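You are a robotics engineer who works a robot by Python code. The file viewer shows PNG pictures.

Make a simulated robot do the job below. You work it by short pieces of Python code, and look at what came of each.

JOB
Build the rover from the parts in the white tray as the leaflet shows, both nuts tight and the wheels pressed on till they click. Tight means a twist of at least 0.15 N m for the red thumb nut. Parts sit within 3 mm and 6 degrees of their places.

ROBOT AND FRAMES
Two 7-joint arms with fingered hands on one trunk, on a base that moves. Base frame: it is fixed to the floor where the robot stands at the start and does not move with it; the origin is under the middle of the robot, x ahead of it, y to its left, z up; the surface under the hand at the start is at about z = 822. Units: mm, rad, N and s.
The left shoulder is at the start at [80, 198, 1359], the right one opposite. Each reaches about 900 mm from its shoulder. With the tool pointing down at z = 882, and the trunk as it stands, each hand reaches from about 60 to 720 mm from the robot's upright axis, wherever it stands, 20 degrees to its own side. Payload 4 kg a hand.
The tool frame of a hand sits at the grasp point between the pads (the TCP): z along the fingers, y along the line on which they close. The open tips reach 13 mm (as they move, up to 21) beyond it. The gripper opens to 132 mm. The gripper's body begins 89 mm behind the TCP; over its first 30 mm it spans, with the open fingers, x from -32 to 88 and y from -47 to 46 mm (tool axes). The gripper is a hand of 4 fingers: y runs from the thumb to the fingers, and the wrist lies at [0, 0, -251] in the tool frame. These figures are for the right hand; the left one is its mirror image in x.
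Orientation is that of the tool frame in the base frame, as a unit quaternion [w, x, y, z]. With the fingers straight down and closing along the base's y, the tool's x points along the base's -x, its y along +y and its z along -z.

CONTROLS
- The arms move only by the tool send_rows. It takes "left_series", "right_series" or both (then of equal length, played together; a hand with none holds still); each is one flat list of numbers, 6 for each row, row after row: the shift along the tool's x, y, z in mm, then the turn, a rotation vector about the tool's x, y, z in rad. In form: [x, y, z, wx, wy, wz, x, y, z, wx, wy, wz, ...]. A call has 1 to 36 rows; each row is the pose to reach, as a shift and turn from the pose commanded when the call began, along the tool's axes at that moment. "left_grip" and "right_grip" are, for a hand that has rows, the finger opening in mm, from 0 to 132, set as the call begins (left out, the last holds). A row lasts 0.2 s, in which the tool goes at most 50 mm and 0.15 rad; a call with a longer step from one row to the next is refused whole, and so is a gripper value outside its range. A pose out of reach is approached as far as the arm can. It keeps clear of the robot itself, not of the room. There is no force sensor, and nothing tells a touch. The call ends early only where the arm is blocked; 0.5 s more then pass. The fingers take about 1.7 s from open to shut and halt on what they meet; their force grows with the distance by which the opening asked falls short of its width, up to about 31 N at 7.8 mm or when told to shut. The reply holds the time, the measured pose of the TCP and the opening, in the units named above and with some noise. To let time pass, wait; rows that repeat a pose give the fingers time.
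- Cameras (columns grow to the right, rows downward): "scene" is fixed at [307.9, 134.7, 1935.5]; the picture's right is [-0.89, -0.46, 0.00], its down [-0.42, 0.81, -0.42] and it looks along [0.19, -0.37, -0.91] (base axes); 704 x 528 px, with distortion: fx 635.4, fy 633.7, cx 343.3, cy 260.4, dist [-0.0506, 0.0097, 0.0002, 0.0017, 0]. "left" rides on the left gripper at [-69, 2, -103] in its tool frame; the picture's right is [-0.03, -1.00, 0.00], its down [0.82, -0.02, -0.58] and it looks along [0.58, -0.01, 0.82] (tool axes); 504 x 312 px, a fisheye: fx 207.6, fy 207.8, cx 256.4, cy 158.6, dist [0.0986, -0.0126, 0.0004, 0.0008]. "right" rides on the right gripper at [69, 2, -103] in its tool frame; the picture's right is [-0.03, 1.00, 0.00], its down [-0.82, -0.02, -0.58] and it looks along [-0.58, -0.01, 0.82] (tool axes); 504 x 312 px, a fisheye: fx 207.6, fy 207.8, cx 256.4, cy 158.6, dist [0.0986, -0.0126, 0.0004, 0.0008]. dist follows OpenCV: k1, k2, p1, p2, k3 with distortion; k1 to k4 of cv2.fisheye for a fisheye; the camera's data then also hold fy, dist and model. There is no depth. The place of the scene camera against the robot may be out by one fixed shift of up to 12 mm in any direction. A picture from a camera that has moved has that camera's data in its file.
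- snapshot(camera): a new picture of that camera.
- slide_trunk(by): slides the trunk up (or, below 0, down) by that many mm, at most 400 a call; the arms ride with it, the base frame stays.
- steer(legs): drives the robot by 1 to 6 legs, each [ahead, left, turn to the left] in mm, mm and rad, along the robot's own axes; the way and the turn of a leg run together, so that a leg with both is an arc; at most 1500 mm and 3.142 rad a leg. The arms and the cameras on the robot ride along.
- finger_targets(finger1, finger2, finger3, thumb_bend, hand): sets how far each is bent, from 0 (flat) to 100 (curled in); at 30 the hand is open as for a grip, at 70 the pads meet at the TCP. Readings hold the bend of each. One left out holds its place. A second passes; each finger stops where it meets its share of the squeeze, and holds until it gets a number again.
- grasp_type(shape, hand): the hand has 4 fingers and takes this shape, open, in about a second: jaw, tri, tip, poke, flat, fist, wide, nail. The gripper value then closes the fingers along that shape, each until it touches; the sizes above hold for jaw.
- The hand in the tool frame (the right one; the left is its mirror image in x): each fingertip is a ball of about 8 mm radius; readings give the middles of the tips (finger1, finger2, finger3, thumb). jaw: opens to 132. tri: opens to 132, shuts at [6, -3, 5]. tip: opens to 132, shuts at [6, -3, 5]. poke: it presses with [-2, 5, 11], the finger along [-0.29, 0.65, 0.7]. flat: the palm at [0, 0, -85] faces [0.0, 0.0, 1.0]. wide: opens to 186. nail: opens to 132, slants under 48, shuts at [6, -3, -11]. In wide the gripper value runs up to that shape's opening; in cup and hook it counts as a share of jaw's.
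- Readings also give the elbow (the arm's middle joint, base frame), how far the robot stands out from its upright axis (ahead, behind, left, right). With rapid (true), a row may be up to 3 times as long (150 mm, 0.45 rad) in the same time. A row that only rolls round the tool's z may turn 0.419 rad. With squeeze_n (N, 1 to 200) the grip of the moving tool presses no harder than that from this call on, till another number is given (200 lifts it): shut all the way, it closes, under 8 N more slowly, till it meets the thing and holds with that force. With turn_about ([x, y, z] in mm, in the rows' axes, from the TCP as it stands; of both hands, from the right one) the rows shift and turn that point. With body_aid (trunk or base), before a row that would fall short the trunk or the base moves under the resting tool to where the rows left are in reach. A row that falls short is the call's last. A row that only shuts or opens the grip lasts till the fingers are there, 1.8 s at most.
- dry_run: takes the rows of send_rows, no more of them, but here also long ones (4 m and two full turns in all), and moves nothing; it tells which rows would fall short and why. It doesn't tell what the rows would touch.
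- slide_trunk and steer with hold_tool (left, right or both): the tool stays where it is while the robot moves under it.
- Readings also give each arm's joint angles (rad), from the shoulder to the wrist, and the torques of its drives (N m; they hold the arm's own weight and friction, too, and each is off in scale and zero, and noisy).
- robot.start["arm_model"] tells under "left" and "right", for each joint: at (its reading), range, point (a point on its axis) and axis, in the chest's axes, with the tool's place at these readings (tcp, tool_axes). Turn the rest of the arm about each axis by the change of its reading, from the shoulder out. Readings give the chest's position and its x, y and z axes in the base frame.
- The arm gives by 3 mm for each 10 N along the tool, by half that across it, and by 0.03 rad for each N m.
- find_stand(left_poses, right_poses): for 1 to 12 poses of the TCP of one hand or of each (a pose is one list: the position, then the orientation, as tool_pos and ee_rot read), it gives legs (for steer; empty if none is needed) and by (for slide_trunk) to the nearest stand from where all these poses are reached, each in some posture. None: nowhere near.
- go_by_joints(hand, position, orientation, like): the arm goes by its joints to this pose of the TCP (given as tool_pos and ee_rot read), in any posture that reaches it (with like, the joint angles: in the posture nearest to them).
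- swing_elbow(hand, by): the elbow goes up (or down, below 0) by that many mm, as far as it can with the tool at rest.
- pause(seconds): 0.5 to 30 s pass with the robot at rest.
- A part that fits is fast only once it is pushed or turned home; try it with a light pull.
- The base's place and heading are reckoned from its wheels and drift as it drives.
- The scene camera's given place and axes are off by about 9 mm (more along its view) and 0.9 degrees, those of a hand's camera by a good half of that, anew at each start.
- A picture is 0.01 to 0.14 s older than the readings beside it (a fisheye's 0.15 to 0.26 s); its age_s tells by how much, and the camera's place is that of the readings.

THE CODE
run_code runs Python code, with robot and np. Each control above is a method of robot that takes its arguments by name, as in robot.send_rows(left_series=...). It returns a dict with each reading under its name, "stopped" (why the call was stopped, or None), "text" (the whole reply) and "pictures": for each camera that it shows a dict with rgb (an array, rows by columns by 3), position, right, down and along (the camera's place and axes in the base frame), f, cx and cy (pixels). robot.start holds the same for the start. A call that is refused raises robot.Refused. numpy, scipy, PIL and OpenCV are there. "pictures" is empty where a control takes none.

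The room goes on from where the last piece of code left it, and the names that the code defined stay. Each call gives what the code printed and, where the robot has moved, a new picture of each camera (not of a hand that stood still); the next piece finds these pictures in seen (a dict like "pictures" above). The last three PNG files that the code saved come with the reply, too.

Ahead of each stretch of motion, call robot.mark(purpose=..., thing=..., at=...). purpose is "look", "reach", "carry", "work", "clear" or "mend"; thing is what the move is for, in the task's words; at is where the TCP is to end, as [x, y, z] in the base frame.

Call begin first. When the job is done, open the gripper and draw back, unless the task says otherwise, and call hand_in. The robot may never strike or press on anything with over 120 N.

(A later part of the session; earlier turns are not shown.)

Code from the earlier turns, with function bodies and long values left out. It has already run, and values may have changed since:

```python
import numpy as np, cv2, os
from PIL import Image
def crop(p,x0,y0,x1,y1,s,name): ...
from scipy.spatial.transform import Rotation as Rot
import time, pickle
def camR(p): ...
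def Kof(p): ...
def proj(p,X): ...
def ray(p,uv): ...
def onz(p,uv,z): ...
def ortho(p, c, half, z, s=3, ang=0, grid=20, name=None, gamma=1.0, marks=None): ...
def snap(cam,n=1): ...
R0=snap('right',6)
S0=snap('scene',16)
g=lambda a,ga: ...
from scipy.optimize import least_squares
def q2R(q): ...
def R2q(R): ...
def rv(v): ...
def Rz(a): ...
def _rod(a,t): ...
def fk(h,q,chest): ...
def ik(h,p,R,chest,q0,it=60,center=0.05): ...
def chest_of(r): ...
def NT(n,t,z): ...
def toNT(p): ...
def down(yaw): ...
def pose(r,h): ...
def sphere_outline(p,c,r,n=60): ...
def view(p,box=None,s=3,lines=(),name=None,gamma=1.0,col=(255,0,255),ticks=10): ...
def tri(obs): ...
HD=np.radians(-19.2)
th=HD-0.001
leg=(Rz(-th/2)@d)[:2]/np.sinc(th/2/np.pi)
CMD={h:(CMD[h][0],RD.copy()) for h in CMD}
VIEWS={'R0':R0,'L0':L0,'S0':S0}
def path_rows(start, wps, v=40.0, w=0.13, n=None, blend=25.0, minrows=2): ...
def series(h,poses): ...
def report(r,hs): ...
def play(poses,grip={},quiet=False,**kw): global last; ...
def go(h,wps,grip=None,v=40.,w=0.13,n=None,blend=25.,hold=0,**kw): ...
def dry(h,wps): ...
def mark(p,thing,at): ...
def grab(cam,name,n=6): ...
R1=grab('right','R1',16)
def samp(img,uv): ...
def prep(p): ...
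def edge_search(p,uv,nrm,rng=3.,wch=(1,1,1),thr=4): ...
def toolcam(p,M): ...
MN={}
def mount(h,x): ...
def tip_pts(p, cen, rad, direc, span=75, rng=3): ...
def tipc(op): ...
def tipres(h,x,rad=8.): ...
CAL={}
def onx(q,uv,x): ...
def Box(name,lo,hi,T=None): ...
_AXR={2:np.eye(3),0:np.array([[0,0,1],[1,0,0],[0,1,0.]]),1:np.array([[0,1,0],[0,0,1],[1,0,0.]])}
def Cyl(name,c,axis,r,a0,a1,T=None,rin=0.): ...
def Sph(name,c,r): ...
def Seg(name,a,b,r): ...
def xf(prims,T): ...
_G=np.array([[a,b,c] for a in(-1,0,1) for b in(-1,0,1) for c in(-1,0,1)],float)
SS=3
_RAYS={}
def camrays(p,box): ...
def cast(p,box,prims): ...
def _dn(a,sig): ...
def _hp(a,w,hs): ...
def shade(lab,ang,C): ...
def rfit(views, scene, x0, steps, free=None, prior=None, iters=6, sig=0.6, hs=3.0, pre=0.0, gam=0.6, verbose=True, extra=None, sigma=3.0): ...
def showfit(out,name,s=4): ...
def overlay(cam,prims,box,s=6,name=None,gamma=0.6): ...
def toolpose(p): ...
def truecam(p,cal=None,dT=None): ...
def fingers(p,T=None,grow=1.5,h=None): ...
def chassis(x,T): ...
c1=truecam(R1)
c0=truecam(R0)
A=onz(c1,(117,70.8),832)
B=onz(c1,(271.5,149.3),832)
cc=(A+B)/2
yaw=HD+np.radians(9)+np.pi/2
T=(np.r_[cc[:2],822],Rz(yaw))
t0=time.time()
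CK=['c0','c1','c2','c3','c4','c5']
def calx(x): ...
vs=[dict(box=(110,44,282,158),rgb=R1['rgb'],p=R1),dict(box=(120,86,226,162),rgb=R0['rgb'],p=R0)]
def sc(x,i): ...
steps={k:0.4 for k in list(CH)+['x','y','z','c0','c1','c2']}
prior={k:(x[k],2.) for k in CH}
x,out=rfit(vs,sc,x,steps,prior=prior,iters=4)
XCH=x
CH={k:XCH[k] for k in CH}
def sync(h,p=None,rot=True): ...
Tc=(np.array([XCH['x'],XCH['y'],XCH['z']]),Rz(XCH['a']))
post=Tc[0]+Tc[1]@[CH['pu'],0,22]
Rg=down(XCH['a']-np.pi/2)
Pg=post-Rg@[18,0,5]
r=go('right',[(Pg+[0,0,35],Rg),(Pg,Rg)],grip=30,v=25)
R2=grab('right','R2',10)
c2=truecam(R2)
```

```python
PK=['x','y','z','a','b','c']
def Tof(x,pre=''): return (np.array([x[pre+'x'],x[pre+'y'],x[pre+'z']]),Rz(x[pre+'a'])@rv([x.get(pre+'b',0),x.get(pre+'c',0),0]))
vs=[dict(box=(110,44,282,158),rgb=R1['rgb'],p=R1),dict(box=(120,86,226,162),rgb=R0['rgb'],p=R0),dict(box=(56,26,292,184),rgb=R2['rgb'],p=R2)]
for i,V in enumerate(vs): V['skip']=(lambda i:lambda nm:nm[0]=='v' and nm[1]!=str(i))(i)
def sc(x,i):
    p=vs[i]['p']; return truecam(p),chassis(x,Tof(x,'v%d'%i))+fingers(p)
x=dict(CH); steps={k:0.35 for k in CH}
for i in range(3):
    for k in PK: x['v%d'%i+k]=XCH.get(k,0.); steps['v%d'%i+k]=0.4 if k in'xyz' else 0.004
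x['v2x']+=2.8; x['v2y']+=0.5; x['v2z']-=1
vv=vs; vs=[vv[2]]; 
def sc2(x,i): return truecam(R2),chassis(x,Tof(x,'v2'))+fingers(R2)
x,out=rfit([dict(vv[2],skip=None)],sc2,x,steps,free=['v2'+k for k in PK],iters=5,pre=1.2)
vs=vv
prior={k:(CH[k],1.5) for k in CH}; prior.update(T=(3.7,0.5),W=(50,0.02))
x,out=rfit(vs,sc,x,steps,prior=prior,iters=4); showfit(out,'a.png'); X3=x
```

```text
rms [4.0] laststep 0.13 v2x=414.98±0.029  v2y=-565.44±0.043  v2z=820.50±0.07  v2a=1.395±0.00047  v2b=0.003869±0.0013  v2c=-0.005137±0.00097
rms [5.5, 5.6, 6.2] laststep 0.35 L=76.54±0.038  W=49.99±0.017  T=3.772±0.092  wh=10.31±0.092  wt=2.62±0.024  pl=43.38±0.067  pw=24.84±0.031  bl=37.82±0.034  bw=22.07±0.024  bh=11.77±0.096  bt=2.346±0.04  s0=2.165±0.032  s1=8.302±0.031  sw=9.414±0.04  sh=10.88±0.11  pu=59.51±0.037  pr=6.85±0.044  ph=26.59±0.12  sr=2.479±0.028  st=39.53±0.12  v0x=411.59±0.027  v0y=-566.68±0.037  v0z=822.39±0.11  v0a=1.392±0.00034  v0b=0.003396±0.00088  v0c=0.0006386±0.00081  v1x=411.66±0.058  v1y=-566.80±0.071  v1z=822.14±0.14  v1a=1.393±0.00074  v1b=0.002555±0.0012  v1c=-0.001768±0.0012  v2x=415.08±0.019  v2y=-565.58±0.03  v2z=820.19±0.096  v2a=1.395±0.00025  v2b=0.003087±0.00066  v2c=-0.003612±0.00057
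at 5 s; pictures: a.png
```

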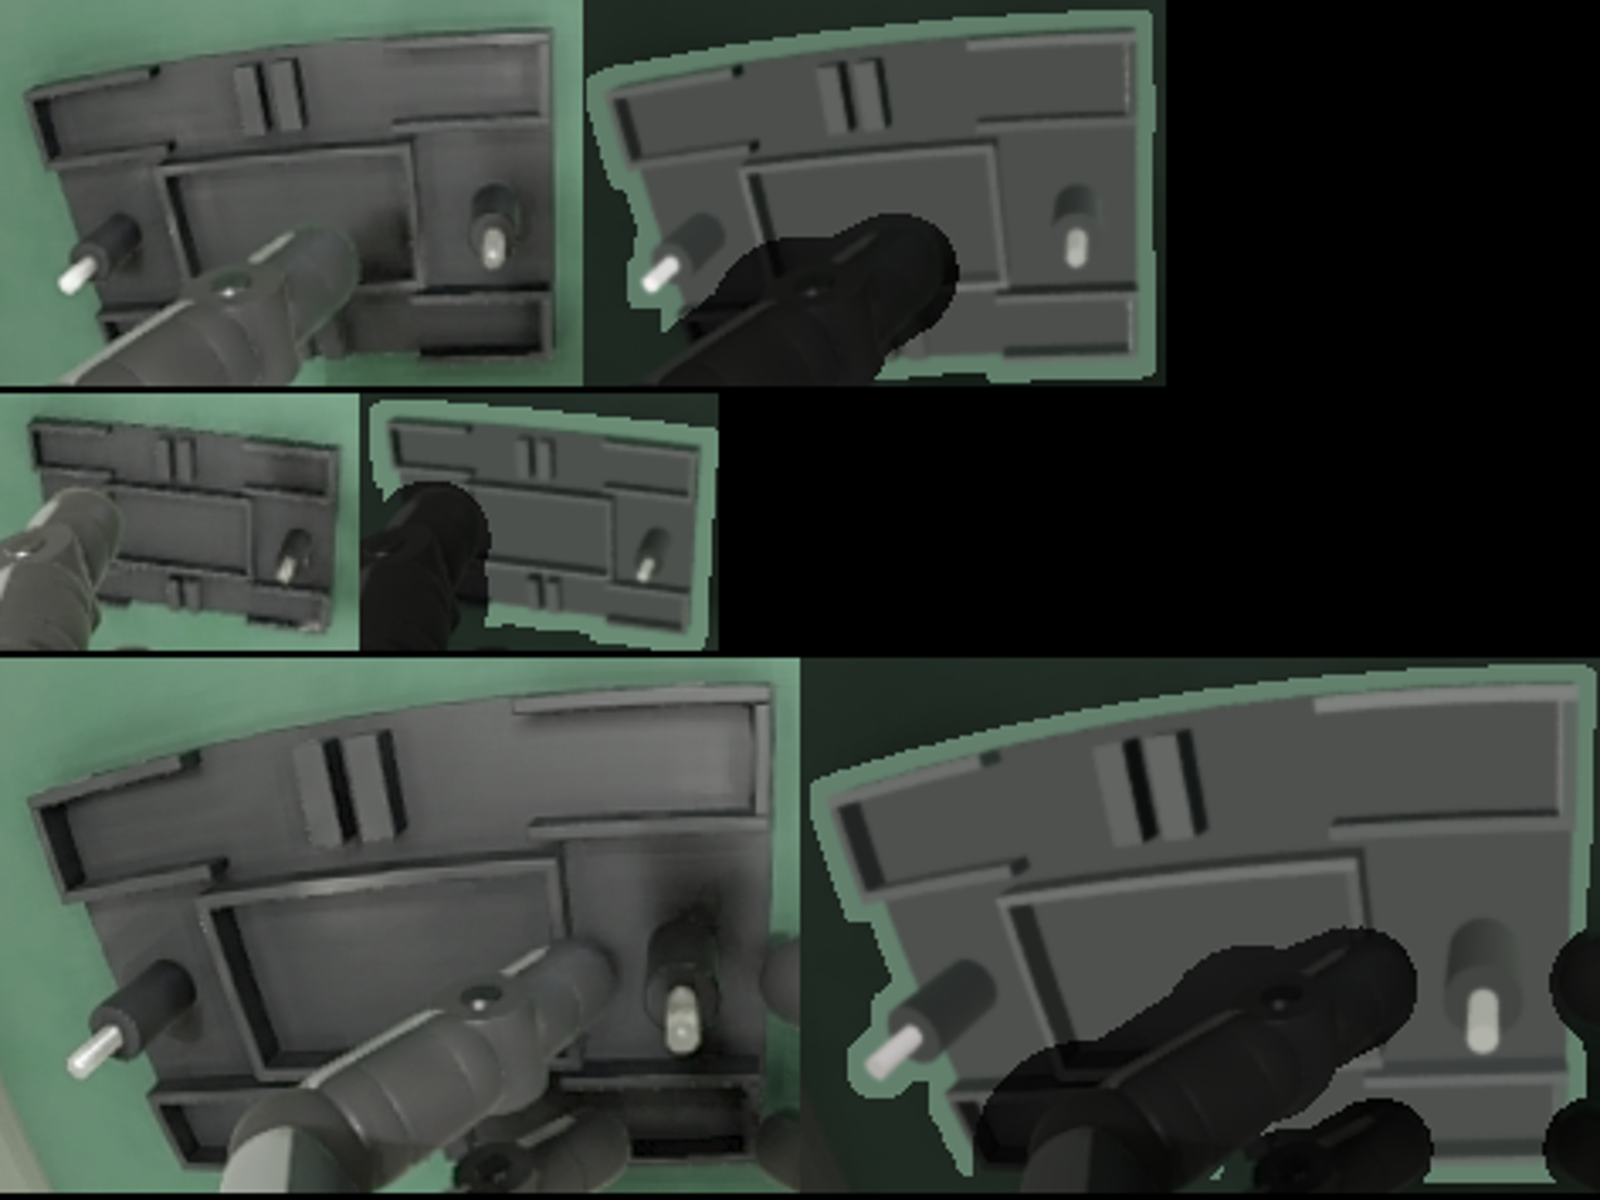

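```python
CH={k:X3[k] for k in CH}
def inv(T): return (-T[1].T@T[0],T[1].T)
def mul(A,B): return (A[0]+A[1]@B[0],A[1]@B[1])
def app(T,p): return np.asarray(p,float)@T[1].T+T[0]
def fmt(T): return np.r_[T[0].round(2),(Rot.from_matrix(T[1]).as_euler('ZYX')).round(4)]
np.set_printoptions(suppress=True,linewidth=170)
for i,k in enumerate(('R1','R0','R2')):
    p=VIEWS[k]; rel=mul(inv(toolpose(p)),Tof(X3,'v%d'%i))
    Pf,Rf,_,_=fk('right',p['r']['right_joint angles'],chest_of(p['r']))
    print(k,'cam',fmt(mul(toolpose(p),rel)),'\n   read',fmt(mul(pose(p['r'],'right'),rel)),'\n   fk',fmt(mul((Pf,Rf),rel)))
    if 'cmd' in p: print('   cmd',fmt(mul(p['cmd']['right'],rel)))
print('post in tool',app(rel,[CH['pu'],0,22]))
```

```text
R1 cam [ 411.59   -566.68    822.39      1.3917    0.0006    0.0034] 
   read [ 412.46   -566.98    822.8       1.3911    0.0007    0.0027] 
   fk [ 411.19   -566.94    824.81      1.3921   -0.001    -0.0018]
   cmd [ 413.82   -566.27    821.35      1.39     -0.0033    0.0031]
R0 cam [ 411.66   -566.8     822.14      1.3931   -0.0018    0.0026] 
   read [ 411.85   -567.79    821.71      1.3935   -0.0017    0.0024] 
   fk [ 409.78   -566.35    824.09      1.3917   -0.0022   -0.0026]
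R2 cam [ 415.08   -565.58    820.19      1.3946   -0.0036    0.0031] 
   read [ 413.54   -566.16    820.72      1.3918   -0.0009    0.0021] 
   fk [ 412.32   -566.44    822.22      1.3936   -0.0038   -0.0001]
   cmd [ 413.71   -567.17    821.02      1.3994    0.0011    0.002 ]
post in tool [16.28971755 -0.06051589  6.52491576]
at 5 s; pictures: none, as the robot has not moved
```

```python
def toolpose(p,wc=0.4):
    h=p['cam']; Rc=camR(p)@MN[h][1].T; Pc=p['position']-Rc@MN[h][0]
    if 'r' not in p: return Pc,Rc
    Pr,Rr=pose(p['r'],h); return wc*Pc+(1-wc)*Pr, rv(wc*Rot.from_matrix(Rc@Rr.T).as_rotvec())@Rr
def rel_move(h,d=(0,0,0),w=(0,0,0)):
    P,R=CMD[h]; return (P+R@np.array(d,float),R@rv(w))
T1=rel_move('right',(-1.7,0,1.5))
r=play({'right':[T1]*5},{'right':0},squeeze_n=20); print(r['right_fingertips'],r['right_bend'])
R3=grab('right','R3',6); view(R3,(60,20,380,250),4.5,name='a.png',gamma=0.6)
```

```text
right NT [ 585.6 -339.   846.3] err [ 0.3 -1.  -1.7] rot [ 0.002 -0.    -0.008] open 7.4 q [0.72 0.14 0.65 0.9  2.44 2.09 0.33]
t 6.1 stopped None chest z 1358.0
[[17.9, 13.0, 4.9], [-18.1, 6.3, 4.8], [-17.5, -6.6, 5.1], [18.3, -13.2, 4.6]] [67.0, 71.0, 71.0, 66.0]
at 6 s; pictures: scene, right, a.png
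```

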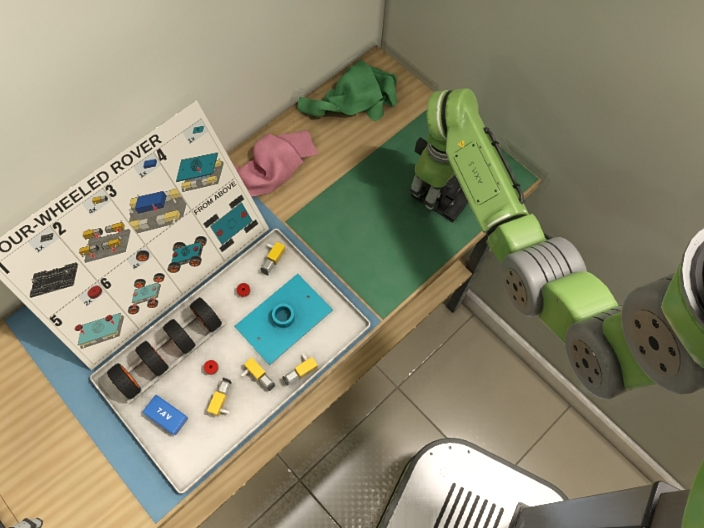

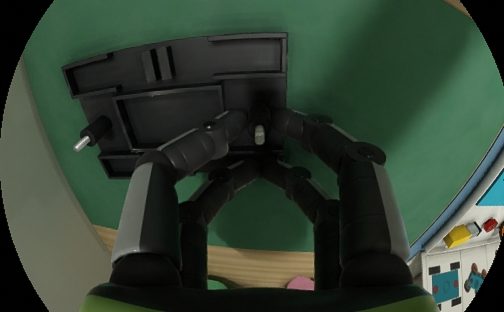

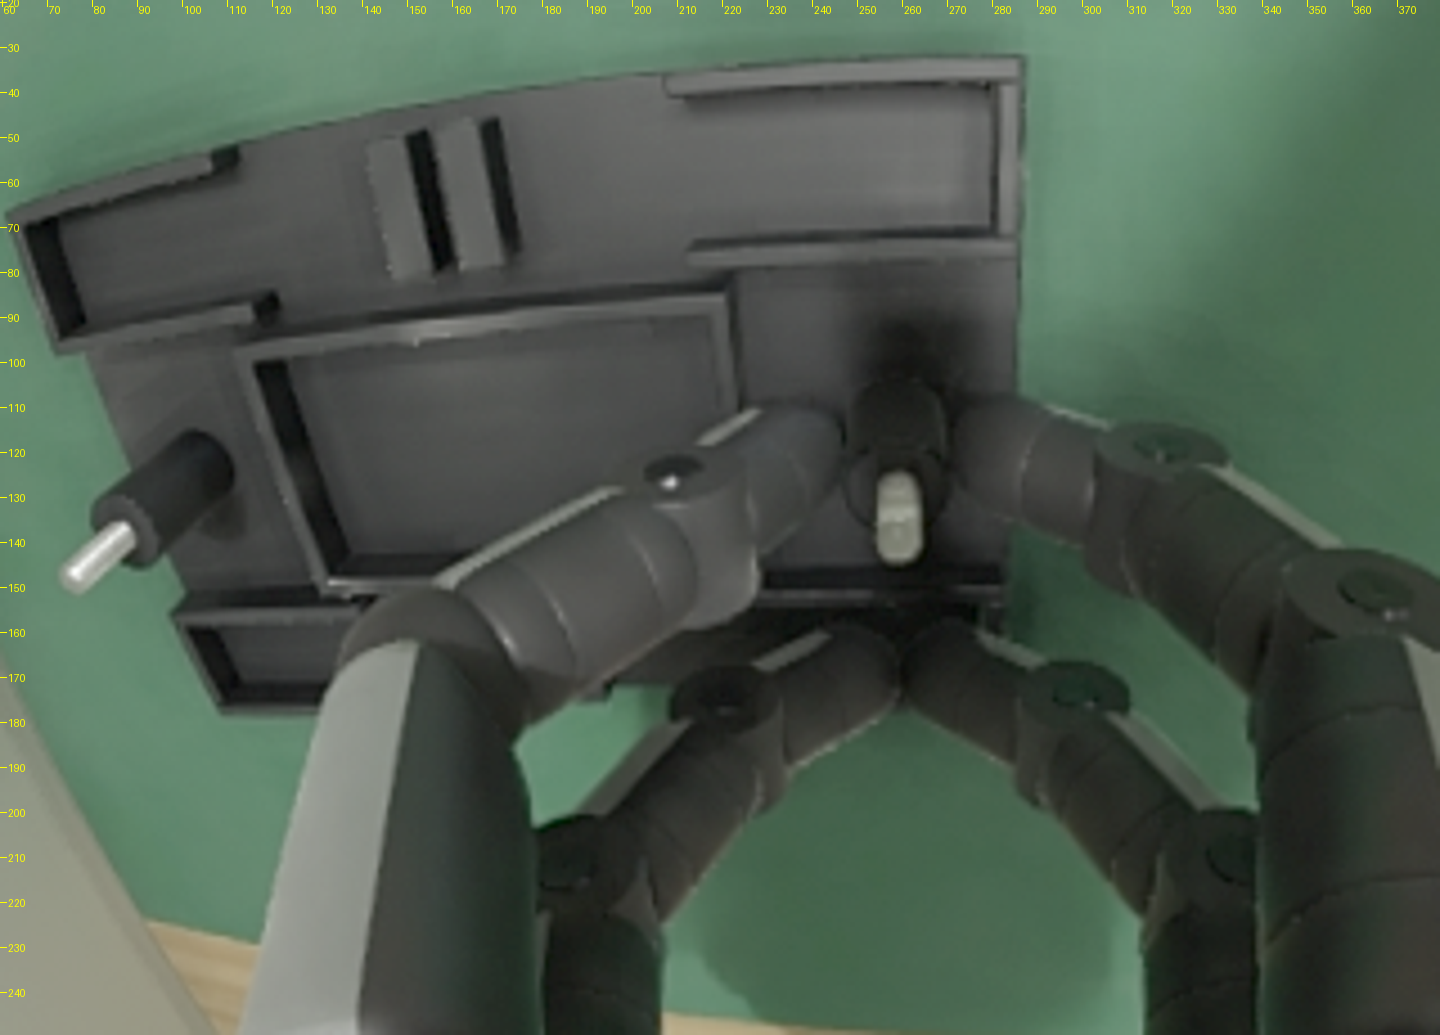

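```python
def bbox(cam,prims,pad=7):
    pts=np.concatenate([c+(_G*(s if k!='cyl' else np.array([s[0],s[0],s[2]])))@R.T for k,n,c,R,s in prims if not n.startswith('#')])
    uv=proj(cam,pts); H,W=cam['rgb'].shape[:2]
    return (int(max(uv[:,0].min()-pad,0)),int(max(uv[:,1].min()-pad,0)),int(min(uv[:,0].max()+pad,W)),int(min(uv[:,1].max()+pad,H)))
def fisheye_mask(p):
    if p['model']!='fisheye': return None
    v,u=np.mgrid[:312,:504]; return (np.hypot(u-256.4,v-158.6)<248).astype(np.float32)
def fitpose(p,model,T0,other=(),dof='xyzabc',prior=None,pres=(1.5,0.),iters=4,name=None,cam=None,mask=None,verbose=True,gam=0.6,box=None,ang=0.005):
    # pose of one model in one picture; turns are about the model's own origin, axes of the base frame of T0's model axes
    cam=cam or truecam(p); other=list(other)
    def TT(x): return (T0[0]+T0[1]@[x['x'],x['y'],x['z']],T0[1]@rv([x['b'],x['c'],x['a']]))
    x={k:0. for k in PK}; steps={k:(0.4 if k in'xyz' else ang) for k in PK}
    for pre in pres:
        bx=box or bbox(cam,model(TT(x)))
        m=fisheye_mask(cam)
        if mask is not None: m=mask if m is None else m*mask
        x,out=rfit([dict(box=bx,rgb=cam['rgb'],mask=m)],lambda x,i:(cam,model(TT(x))+other),x,steps,free=list(dof),prior={k:(0,v) for k,v in (prior or {}).items()},iters=iters,pre=pre,verbose=verbose and pre==pres[-1],gam=gam)
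    if name: showfit(out,name)
    return TT(x)
mCH=lambda T:chassis(CH,T)
T0=mul(toolpose(R3),mul(inv(rel_move('right',(0,0,0))),mul(R2['cmd']['right'],rel)))
Tc=fitpose(R3,mCH,T0,fingers(R3)); inhand=mul(inv(toolpose(R3)),Tc); print(fmt(Tc),fmt(inhand))
Tgoal=(NT(590,-235,0),Rz(HD+np.pi/2))
Tnow=mul(CMD['right'],inhand); dyaw=HD+np.pi/2-fmt(Tnow)[3]
Rn=Rz(dyaw)@CMD['right'][1]; Pn=Tgoal[0]-Rn@inhand[0]; Pn[2]=CMD['right'][0][2]
mark('carry','chassis',Pn)
P0,Ra=CMD['right']
r=go('right',[(P0+[0,0,14],Ra),(Pn+[0,0,14],Rn),(Pn+[0,0,0.5],Rn)],v=22,blend=6)
R4=grab('right','R4',8)
T4=fitpose(R4,mCH,mul(toolpose(R4),inhand),fingers(R4),name='a.png'); print(fmt(T4),toNT(T4[0]),r['right_fingertips'])
```

```text
rms [6.2] laststep 0.04 x=1.341±0.021  y=-0.7804±0.015  z=2.004±0.037  a=-0.0008362±0.00023  b=0.004078±0.00068  c=-0.0009927±0.00049
[ 414.08   -565.99    821.18      1.3922   -0.0033    0.0062] [ 16.83   -58.25    24.96     1.5644  -0.0001  -3.1356]
right NT [ 608.7 -175.4  849. ] err [1.5 1.5 0.5] rot [ 0.002 -0.    -0.   ] open 5.9 q [0.37 0.12 0.61 1.   2.4  2.14 0.8 ]
t 8.6 stopped None chest z 1358.0
rms [6.7] laststep 0.73 x=0.5734±0.025  y=-0.3604±0.017  z=-2.332±0.042  a=-0.01282±0.00023  b=-0.0002283±0.00074  c=-0.04108±0.00059
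[ 481.95   -414.24    821.44      1.2226   -0.0426    0.0066] [ 591.37419245 -232.69738985  821.43652813] [[18.3, 11.3, 4.7], [-18.1, 4.8, 4.8], [-18.1, -5.0, 5.1], [19.3, -11.2, 4.2]]
at 9 s; pictures: scene, right, a.png
```

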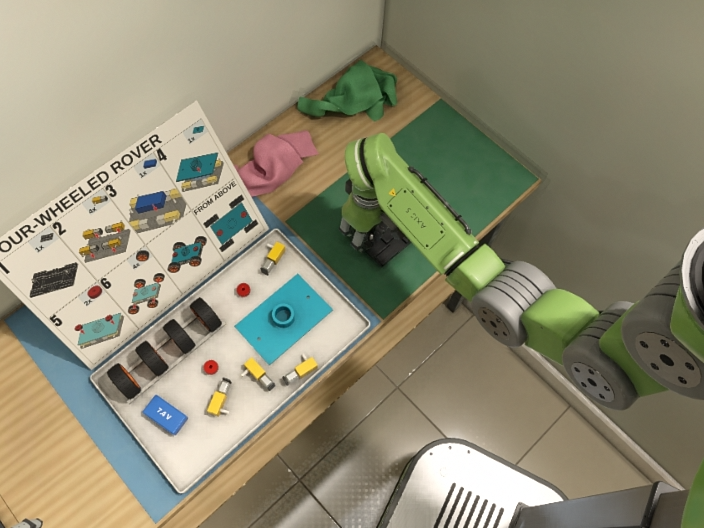

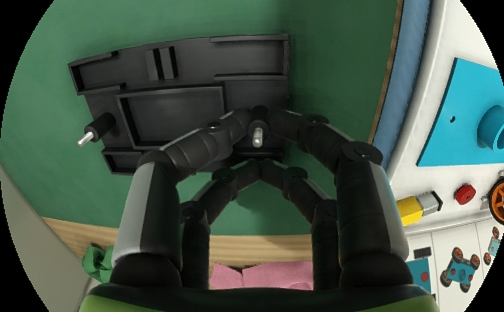

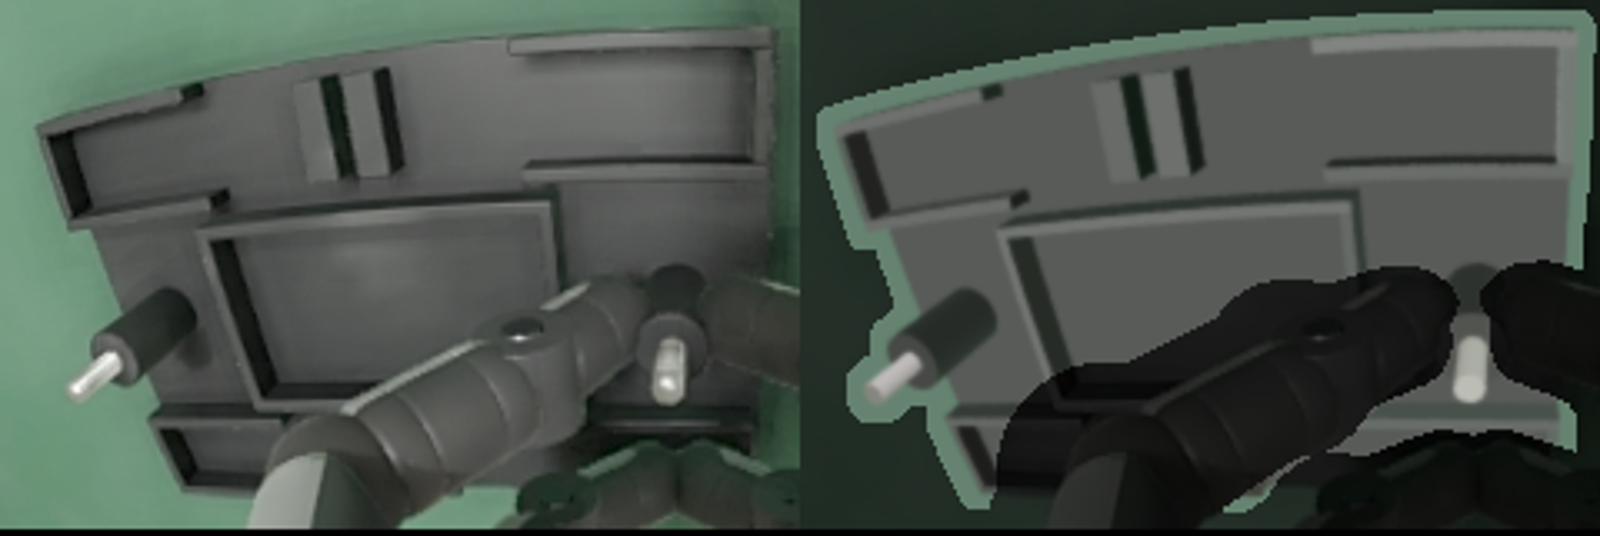

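```python
mark('clear','chassis',CMD['right'][0]+[0,0,110])
T1=rel_move('right',(0,0,2.5))
r=play({'right':[T1]*2},quiet=True)
r=play({'right':[T1]*2},{'right':32},quiet=True)
P0,Ra=CMD['right']
r=go('right',[(P0+[0,0,40],Ra),(NT(600,-130,950),Ra)],v=35)
R5=grab('right','R5',8); S5=grab('scene','S5',8)
T5=fitpose(R5,mCH,(T4[0],Rz(fmt(T4)[3])),fingers(R5),name='a.png'); print(fmt(T5),toNT(T5[0]))
ch=(NT(180,-40,1358.5),Rz(HD)); ok=True
for h in('left','right'):
    P,R=pose(r,h); q,e,ea=ik(h,P,R,ch,r[h+'_joint angles'],it=150); print(h,q.round(2),e,ea); ok&=e<2
if ok:
    mark('reach','motors',CMD['right'][0])
    r=robot.steer(legs=[[float(leg[0]),float(leg[1]),float(th)]],hold_tool='both'); print(r['text']); last=r
    R6=grab('right','R6',8); L6=grab('left','L6',8); S6=grab('scene','S6',8)
    T6=fitpose(R6,mCH,T5,fingers(R6),pres=(3,1.5,0)); print(fmt(T6),toNT(T6[0]))
```

```text
right NT [ 602.  -128.   950.7] err [2.  2.  0.7] rot [ 0.002 -0.    -0.   ] open 32.1 q [0.27 0.02 0.93 1.01 2.12 2.55 0.61]
t 12.7 stopped None chest z 1357.1
rms [5.9] laststep 0.23 x=-1.565±0.036  y=0.9712±0.025  z=1.918±0.066  a=-0.003032±0.00035  b=0.0066±0.00095  c=0.002554±0.00079
[ 480.51   -415.38    823.35      1.2196    0.0026    0.0066] [ 590.38255272 -234.24943527  823.35469626]
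left [ 1.06  0.21  1.03  0.78  1.16 -2.72  2.02] 0.009064798867355409 6.0073465127087805e-05
right [-0.31 -0.41  1.14  1.29  1.99  2.7   0.73] 0.0018512428711668066 8.25534067225892e-06
time: 17.2
left_tool_pos: [668.9, 391.8, 1023.2]
left_ee_rot: [0.0, 0.004, 1.0, 0.0]
left_opening: 131.9
left_shape: jaw
left_bend: [30.0, 30.0, 30.0, 30.0]
left_fingertips: [[-17.5, 74.4, 4.9], [18.5, 73.2, 5.3], [19.0, -74.1, 4.8], [-18.6, -73.9, 5.4]]
left_joint angles: [1.063, 0.216, 0.956, 0.892, 1.314, -2.88, 2.155]
left_joint torques: [-2.67, 15.46, 12.88, 7.08, 0.17, 0.54, 0.43]
left_elbow: [452.7, 202.0, 1160.3]
right_tool_pos: [526.4, -320.1, 950.1]
right_ee_rot: [0.0, 0.175, 0.985, 0.001]
right_opening: 32.1
right_shape: tip
right_bend: [60.0, 60.0, 60.0, 61.0]
right_fingertips: [[18.5, 23.9, 5.7], [-18.7, 22.9, 4.7], [-18.0, -24.6, 4.8], [17.8, -23.9, 5.6]]
right_joint angles: [-0.297, -0.429, 1.129, 1.323, 1.976, 2.723, 0.71]
right_joint torques: [0.55, 7.4, 10.87, 5.05, 0.08, -0.12, 0.05]
right_elbow: [231.2, -310.4, 1102.4]
trunk travel left (down, up): [-768.0, 72.0]
robot x, y, heading: [159.6, -90.6, -0.34]
stands out: [483.0, 275.0, 715.0, 285.0]
chest position: [161.3, -91.5, 1358.7]
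chest axes: [[0.942, -0.3356, -0.0014], [0.3356, 0.942, -0.0015], [0.0018, 0.0009, 1.0]]
rms [5.9] laststep 0.07 x=-1.476±0.039  y=2.73±0.027  z=-0.7463±0.072  a=-0.0006558±0.0004  b=-0.001609±0.00096  c=-0.00634±0.00086
[ 477.43   -415.82    822.63      1.2189   -0.0038    0.005 ] [ 587.62374876 -235.68275422  822.63022199]
at 17 s; pictures: scene, right, left, a.png
```

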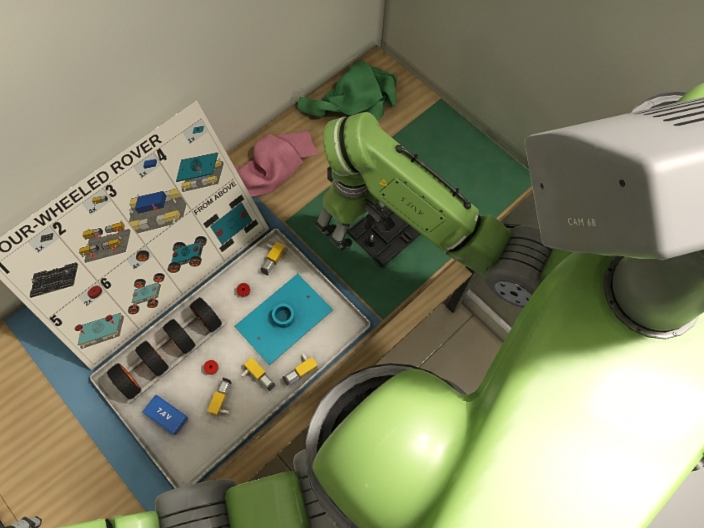

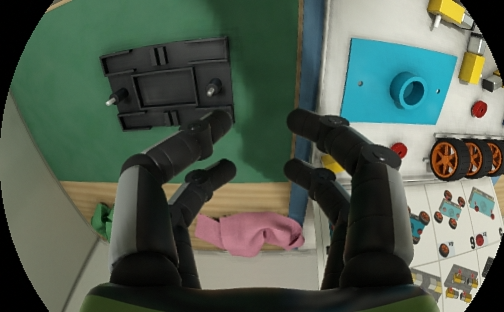

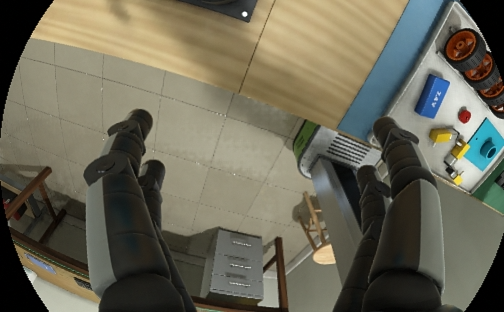

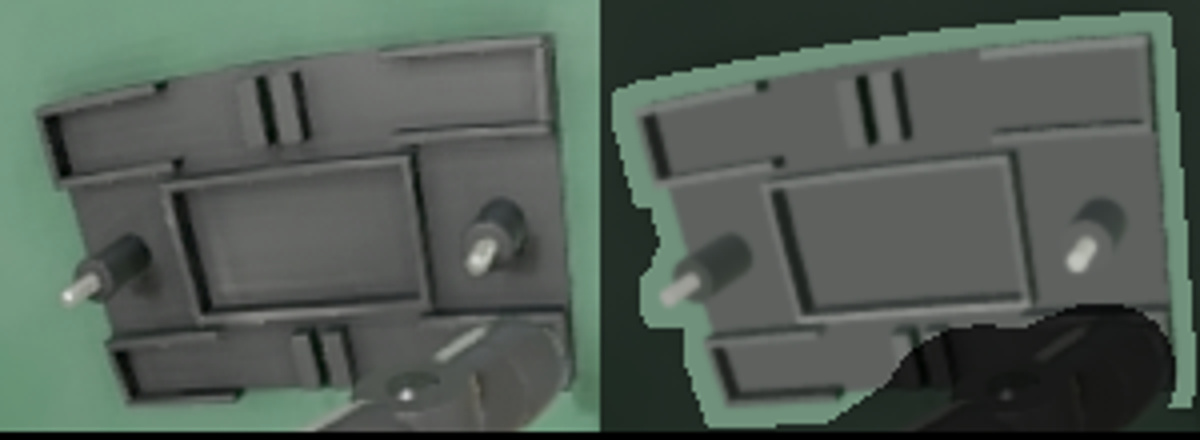

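```python
view(R6,(310,0,504,190),7,name='a.png',gamma=1)
view(R4,(370,40,504,240),6,name='b.png',gamma=1)
view(L6,(400,10,504,200),7,name='c.png',gamma=1)
```

```text
at 17 s; pictures: a.png, b.png, c.png
```

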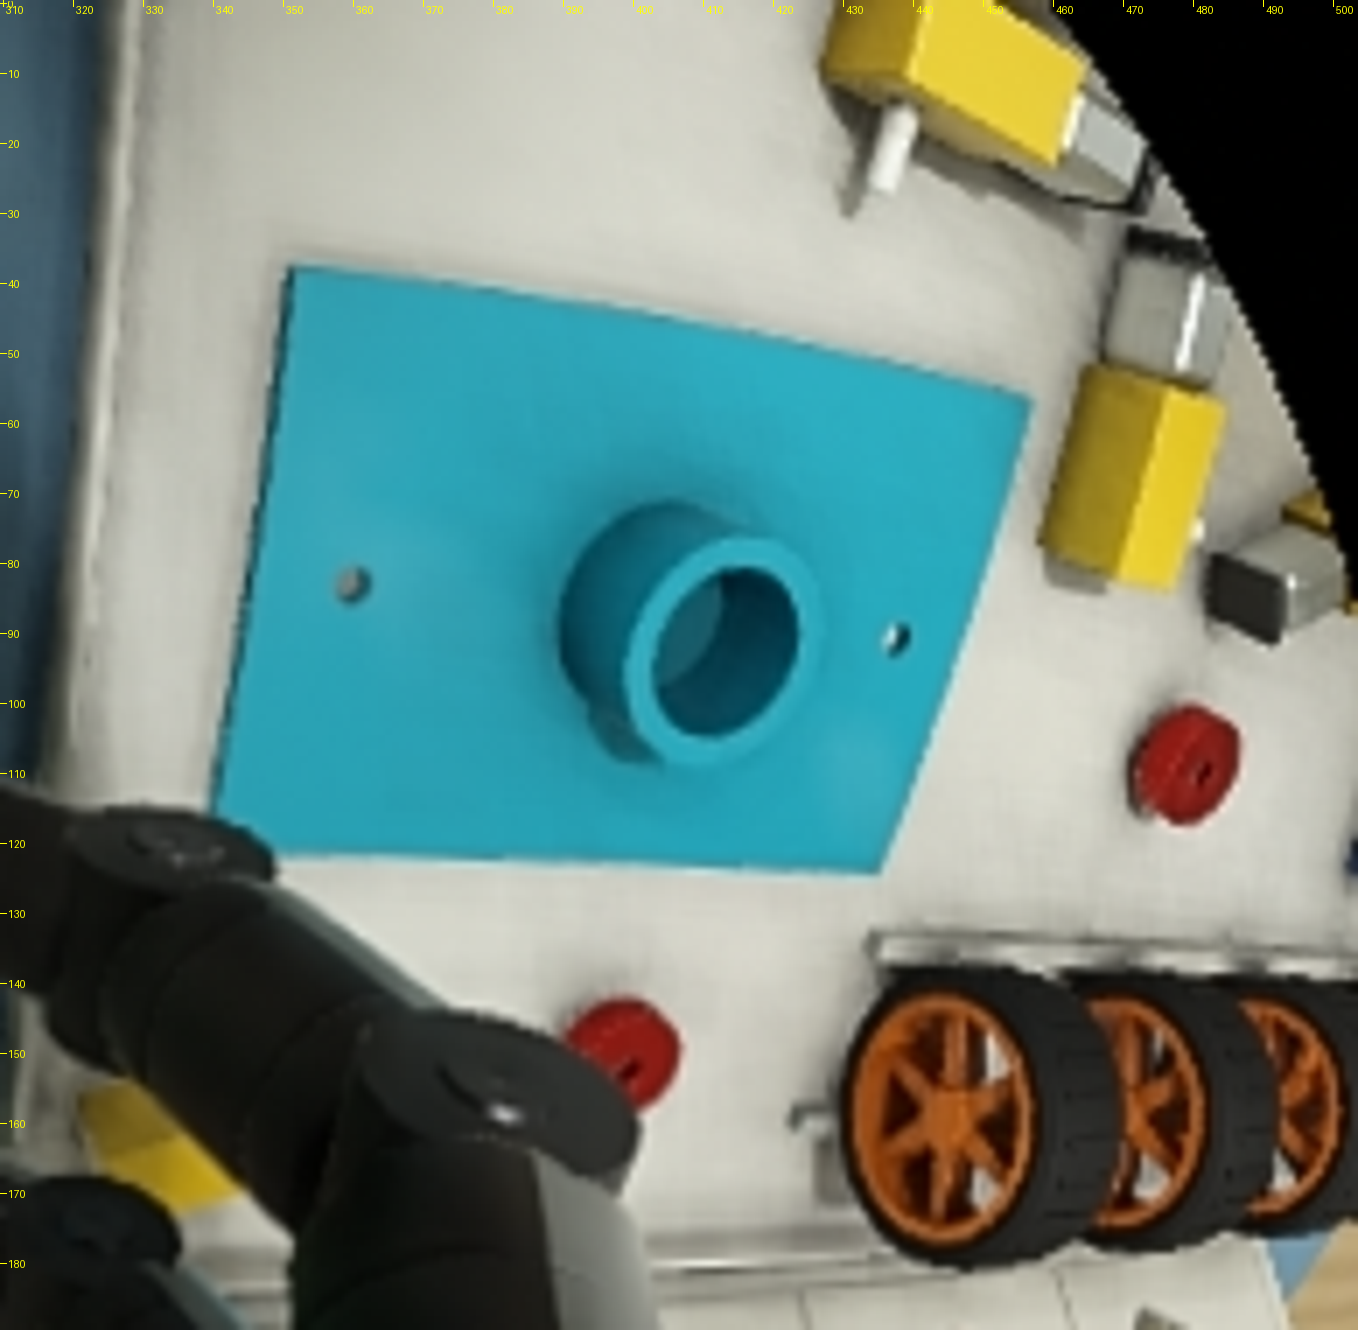

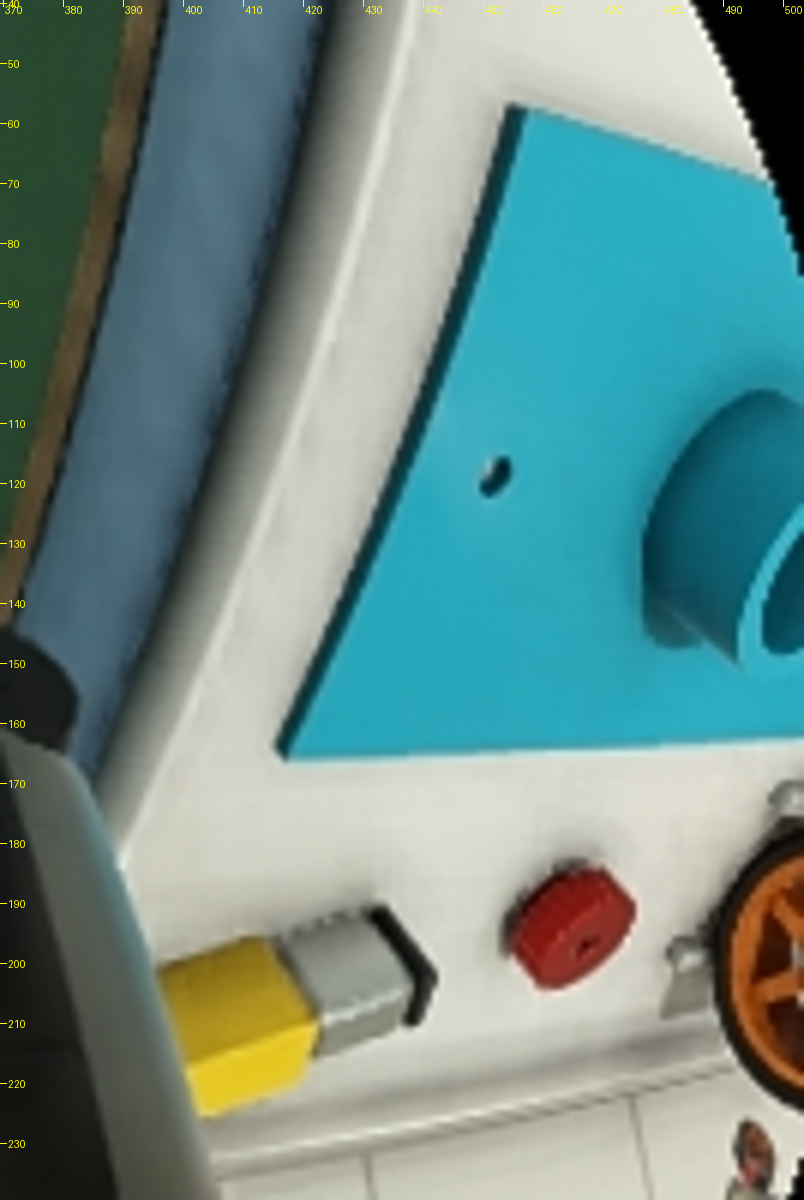

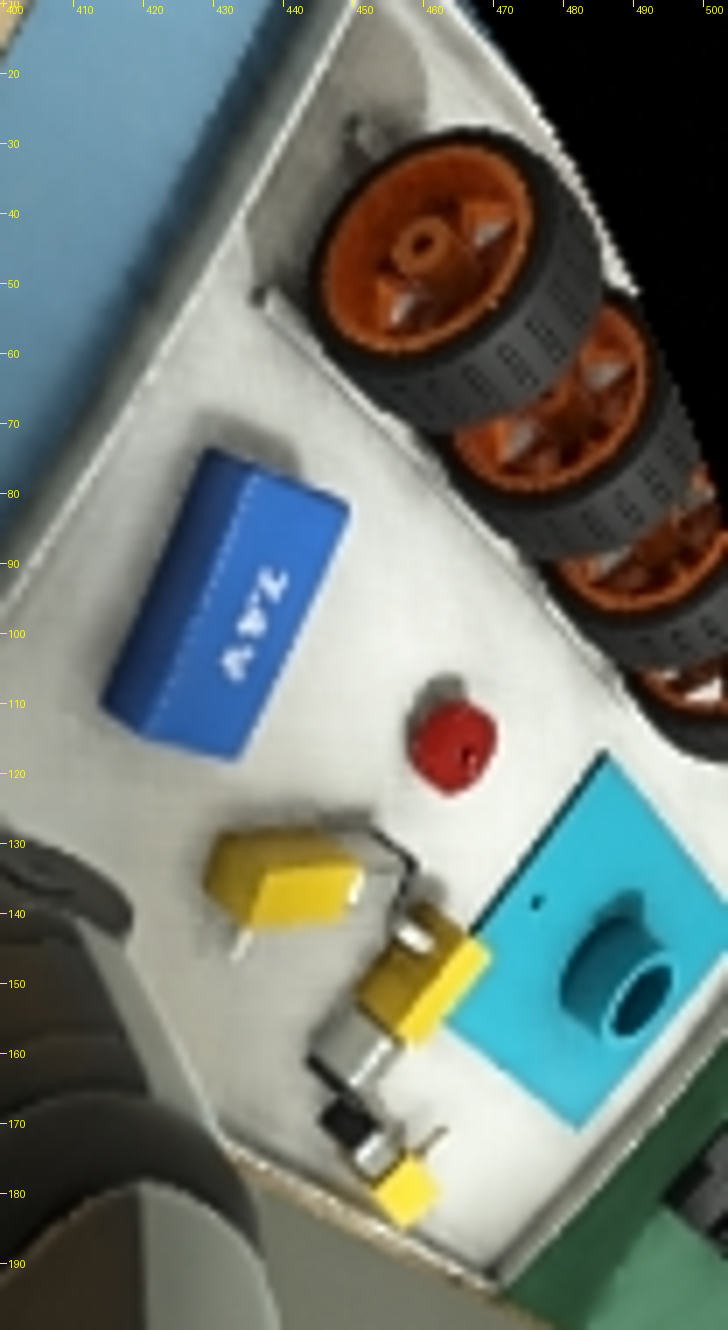

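```python
PL=dict(pL=76.5,pW=50.,pT=3.,hr=2.9,kr=20.,ki=15.,kh=28.)
def plate(x,T):
    o=[Box('plate',(-x['pL'],-x['pW'],0),(x['pL'],x['pW'],x['pT'])),Cyl('knob',(0,0,0),2,x['kr'],x['pT'],x['kh'],rin=x['ki'])]
    o+=[Cyl('hole',(a*CH['pu'],0,0),2,x['hr'],x['pT']-1,x['pT']+0.05) for a in(1,-1)]
    return xf(o,T)
c6=truecam(R6); cl=truecam(L6)
pc=[tri([(c6,a),(cl,b)]) for a,b in[((435,124),(486,117)),((351.3,37.5),(482,171))]]
print(pc)
ca=onz(c6,(435,124),828); cb=onz(c6,(351.3,37.5),828); print(toNT(ca),toNT(cb),np.linalg.norm(ca-cb))
Tp=((ca+cb)/2-[0,0,3],Rz(HD+np.pi/2))
vs=[dict(box=bbox(c6,plate(PL,Tp)),rgb=R6['rgb'],mask=fisheye_mask(R6))]
x=dict(PL,x=Tp[0][0],y=Tp[0][1],z=Tp[0][2],a=HD+np.pi/2,b=0.,c=0.)
steps={k:0.4 for k in list(PL)+list('xyz')}; steps.update(a=0.005,b=0.005,c=0.005)
sc=lambda x,i:(c6,plate(x,Tof(x))+fingers(R6))
prior=dict(pW=(50,0.05),pL=(76.5,0.5),pT=(3,0.5),b=(0,0.01),c=(0,0.01))
x,out=rfit(vs,sc,x,steps,prior=prior,iters=5,pre=1.5); x,out=rfit(vs,sc,x,steps,prior=prior,iters=4); showfit(out,'a.png')
PL={k:x[k] for k in PL}; TP=Tof(x); print(toNT(TP[0]))
def scam(p,s):
    return toolcam(p,(p['position']+s[:3],rv(s[3:])@camR(p)))
pts3=np.r_[app(TP,[[76.5,-50,3],[-76.5,-50,3],[-76.5,50,3],[76.5,50,3]]),app(T6,[[CH['pu'],0,36]])]
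view(S6,(220,190,440,370),6,[q[None] for q in pts3],'b.png',gamma=0.7)
```

```text
[(array([648.03444976, -92.98949173, 827.77106767]), [array([-0.1,  0.4]), array([-0.2,  0.2])]), (array([ 502.25804838, -205.31779215,  828.4264377 ]), [array([-0.1,  1. ]), array([-0.3,  0.3])])]
[641.77173708 124.84139669 828.        ] [540.79653297 -28.50181119 828.        ] 183.60318964250783
rms [2.7] laststep 0.28 pL=77.7±0.19  pW=49.98±0.047  pT=3.66±0.36  hr=3.607±0.68  kr=20.52±0.19  ki=14.46±0.16  kh=27.08±0.38  x=574.71±0.14  y=-148.86±0.15  z=824.11±0.37  a=1.222±0.0013  b=0.008715±0.0025  c=-0.007978±0.003
rms [5.8] laststep 0.22 pL=77.62±0.1  pW=49.95±0.04  pT=3.963±0.19  hr=3.35±0.21  kr=19.74±0.091  ki=14.6±0.073  kh=26.7±0.19  x=574.89±0.073  y=-148.66±0.081  z=823.91±0.18  a=1.221±0.00069  b=0.01239±0.0013  c=-0.006124±0.0015
[591.80375118  48.67224361 823.91124302]
at 17 s; pictures: a.png, b.png
```

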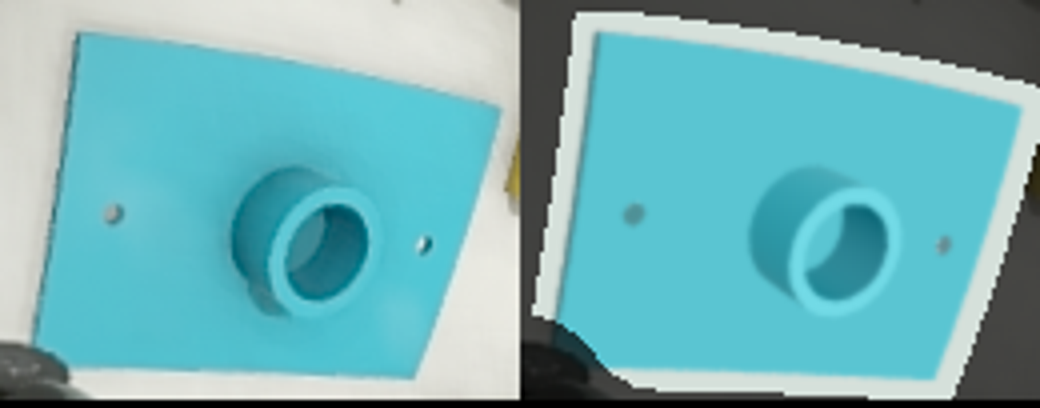

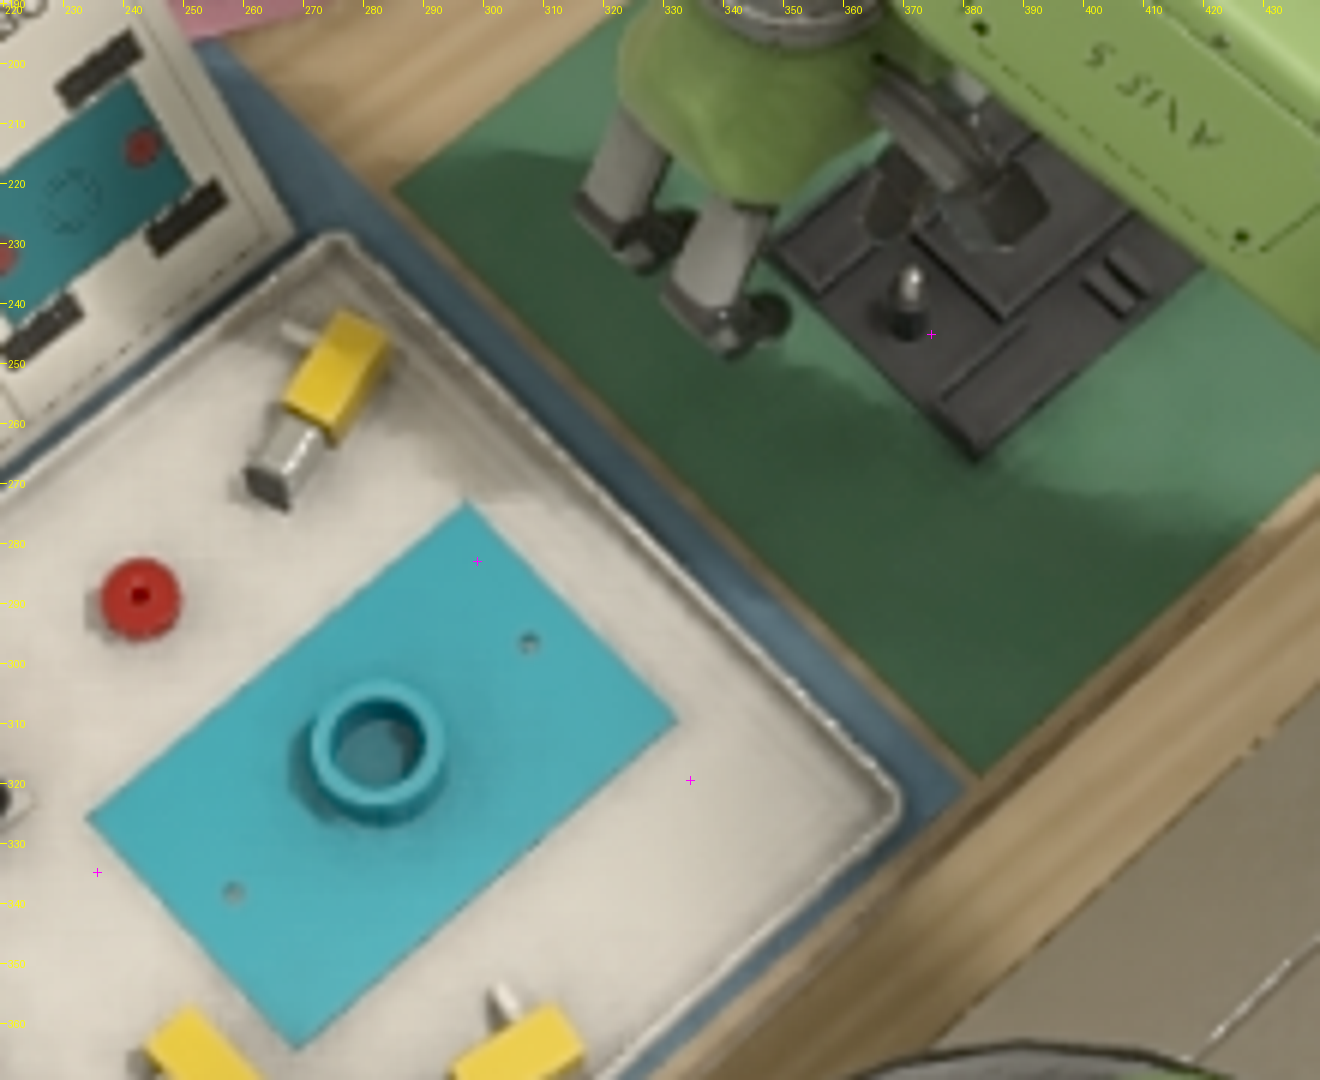

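```python
pts3=np.r_[app(TP,[[77.5,-50,4],[-77.5,-50,4],[-77.5,50,4],[77.5,50,4]]),app(T6,[[CH['pu'],0,38.5],[76.5,50,0],[76.5,-50,7]])]
uvs=np.array([(233.8,325.7),(297.2,272.8),(332.5,309.5),(268.8,364.5),(371.3,235),(382,266.5),(347.5,231)])
s=least_squares(lambda s:np.r_[(proj(scam(S6,s),pts3)-uvs).ravel()/0.5,s[:3]/12,s[3:]/0.012],np.zeros(6)); SC=s.x; print(SC,s.fun.round(1))
cs=scam(S0,SC)
MO=dict(gl=37.,gw=9.4,gh=11.2,cl=25.,cw=7.7,chh=10.,el=3.,ew=8.2,eh=10.5,su=11.,sl=12.,srr=2.7)
# motor frame: origin on the long axis at the gearbox's rear face, x to the gearbox's front, y along the shaft
def motor(x,T):
    return xf([Box('gear',(0,-x['gw'],-x['gh']),(x['gl'],x['gw'],x['gh'])),Box('can',(-x['cl'],-x['cw'],-x['chh']),(0,x['cw'],x['chh'])),Box('cap',(-x['cl']-x['el'],-x['ew'],-x['eh']),(-x['cl'],x['ew'],x['eh'])),Cyl('shaft',(x['gl']-x['su'],0,0),1,x['srr'],x['gw'],x['gw']+x['sl'])],T)
ZT=824.3
def mpose(front,rear):
    a=onz(cs,front,ZT+22); b=onz(cs,rear,ZT+22); return (b-[0,0,11],Rz(np.arctan2(*(a-b)[1::-1])))
MP={'A':mpose((280.5,243.7),(270.5,258)),'B':mpose((212.3,412.5),(221.3,392.5)),'C':mpose((247.5,361),(261,375.5)),'D':mpose((314,360.5),(297,371.5))}
print({k:(toNT(v[0]).round(1)) for k,v in MP.items()})
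pr=sum([motor(MO,T) for T in MP.values()],[])+plate(PL,TP)
overlay(cs,pr,(180,225,345,430),6,'a.png',gamma=1); overlay(c6,pr,(310,0,504,190),6,'b.png',gamma=1); overlay(cl,pr,(400,100,504,200),8,'c.png',gamma=1)
```

```text
[-5.93422293  6.45708127  6.34895132  0.00965588  0.00471749 -0.00660104] [-0.1 -0.1 -0.3  0.8 -0.1 -0.6 -0.1 -0.2  0.6  0.3  1.   0.1 -0.9 -0.2 -0.5  0.5  0.5  0.8  0.4 -0.6]
{'A': array([691.8,  -9.6, 835.3]), 'B': array([557.4, 221.3, 835.3]), 'C': array([532.6, 151.5, 835.3]), 'D': array([494.3, 100.9, 835.3])}
at 17 s; pictures: a.png, b.png, c.png
```

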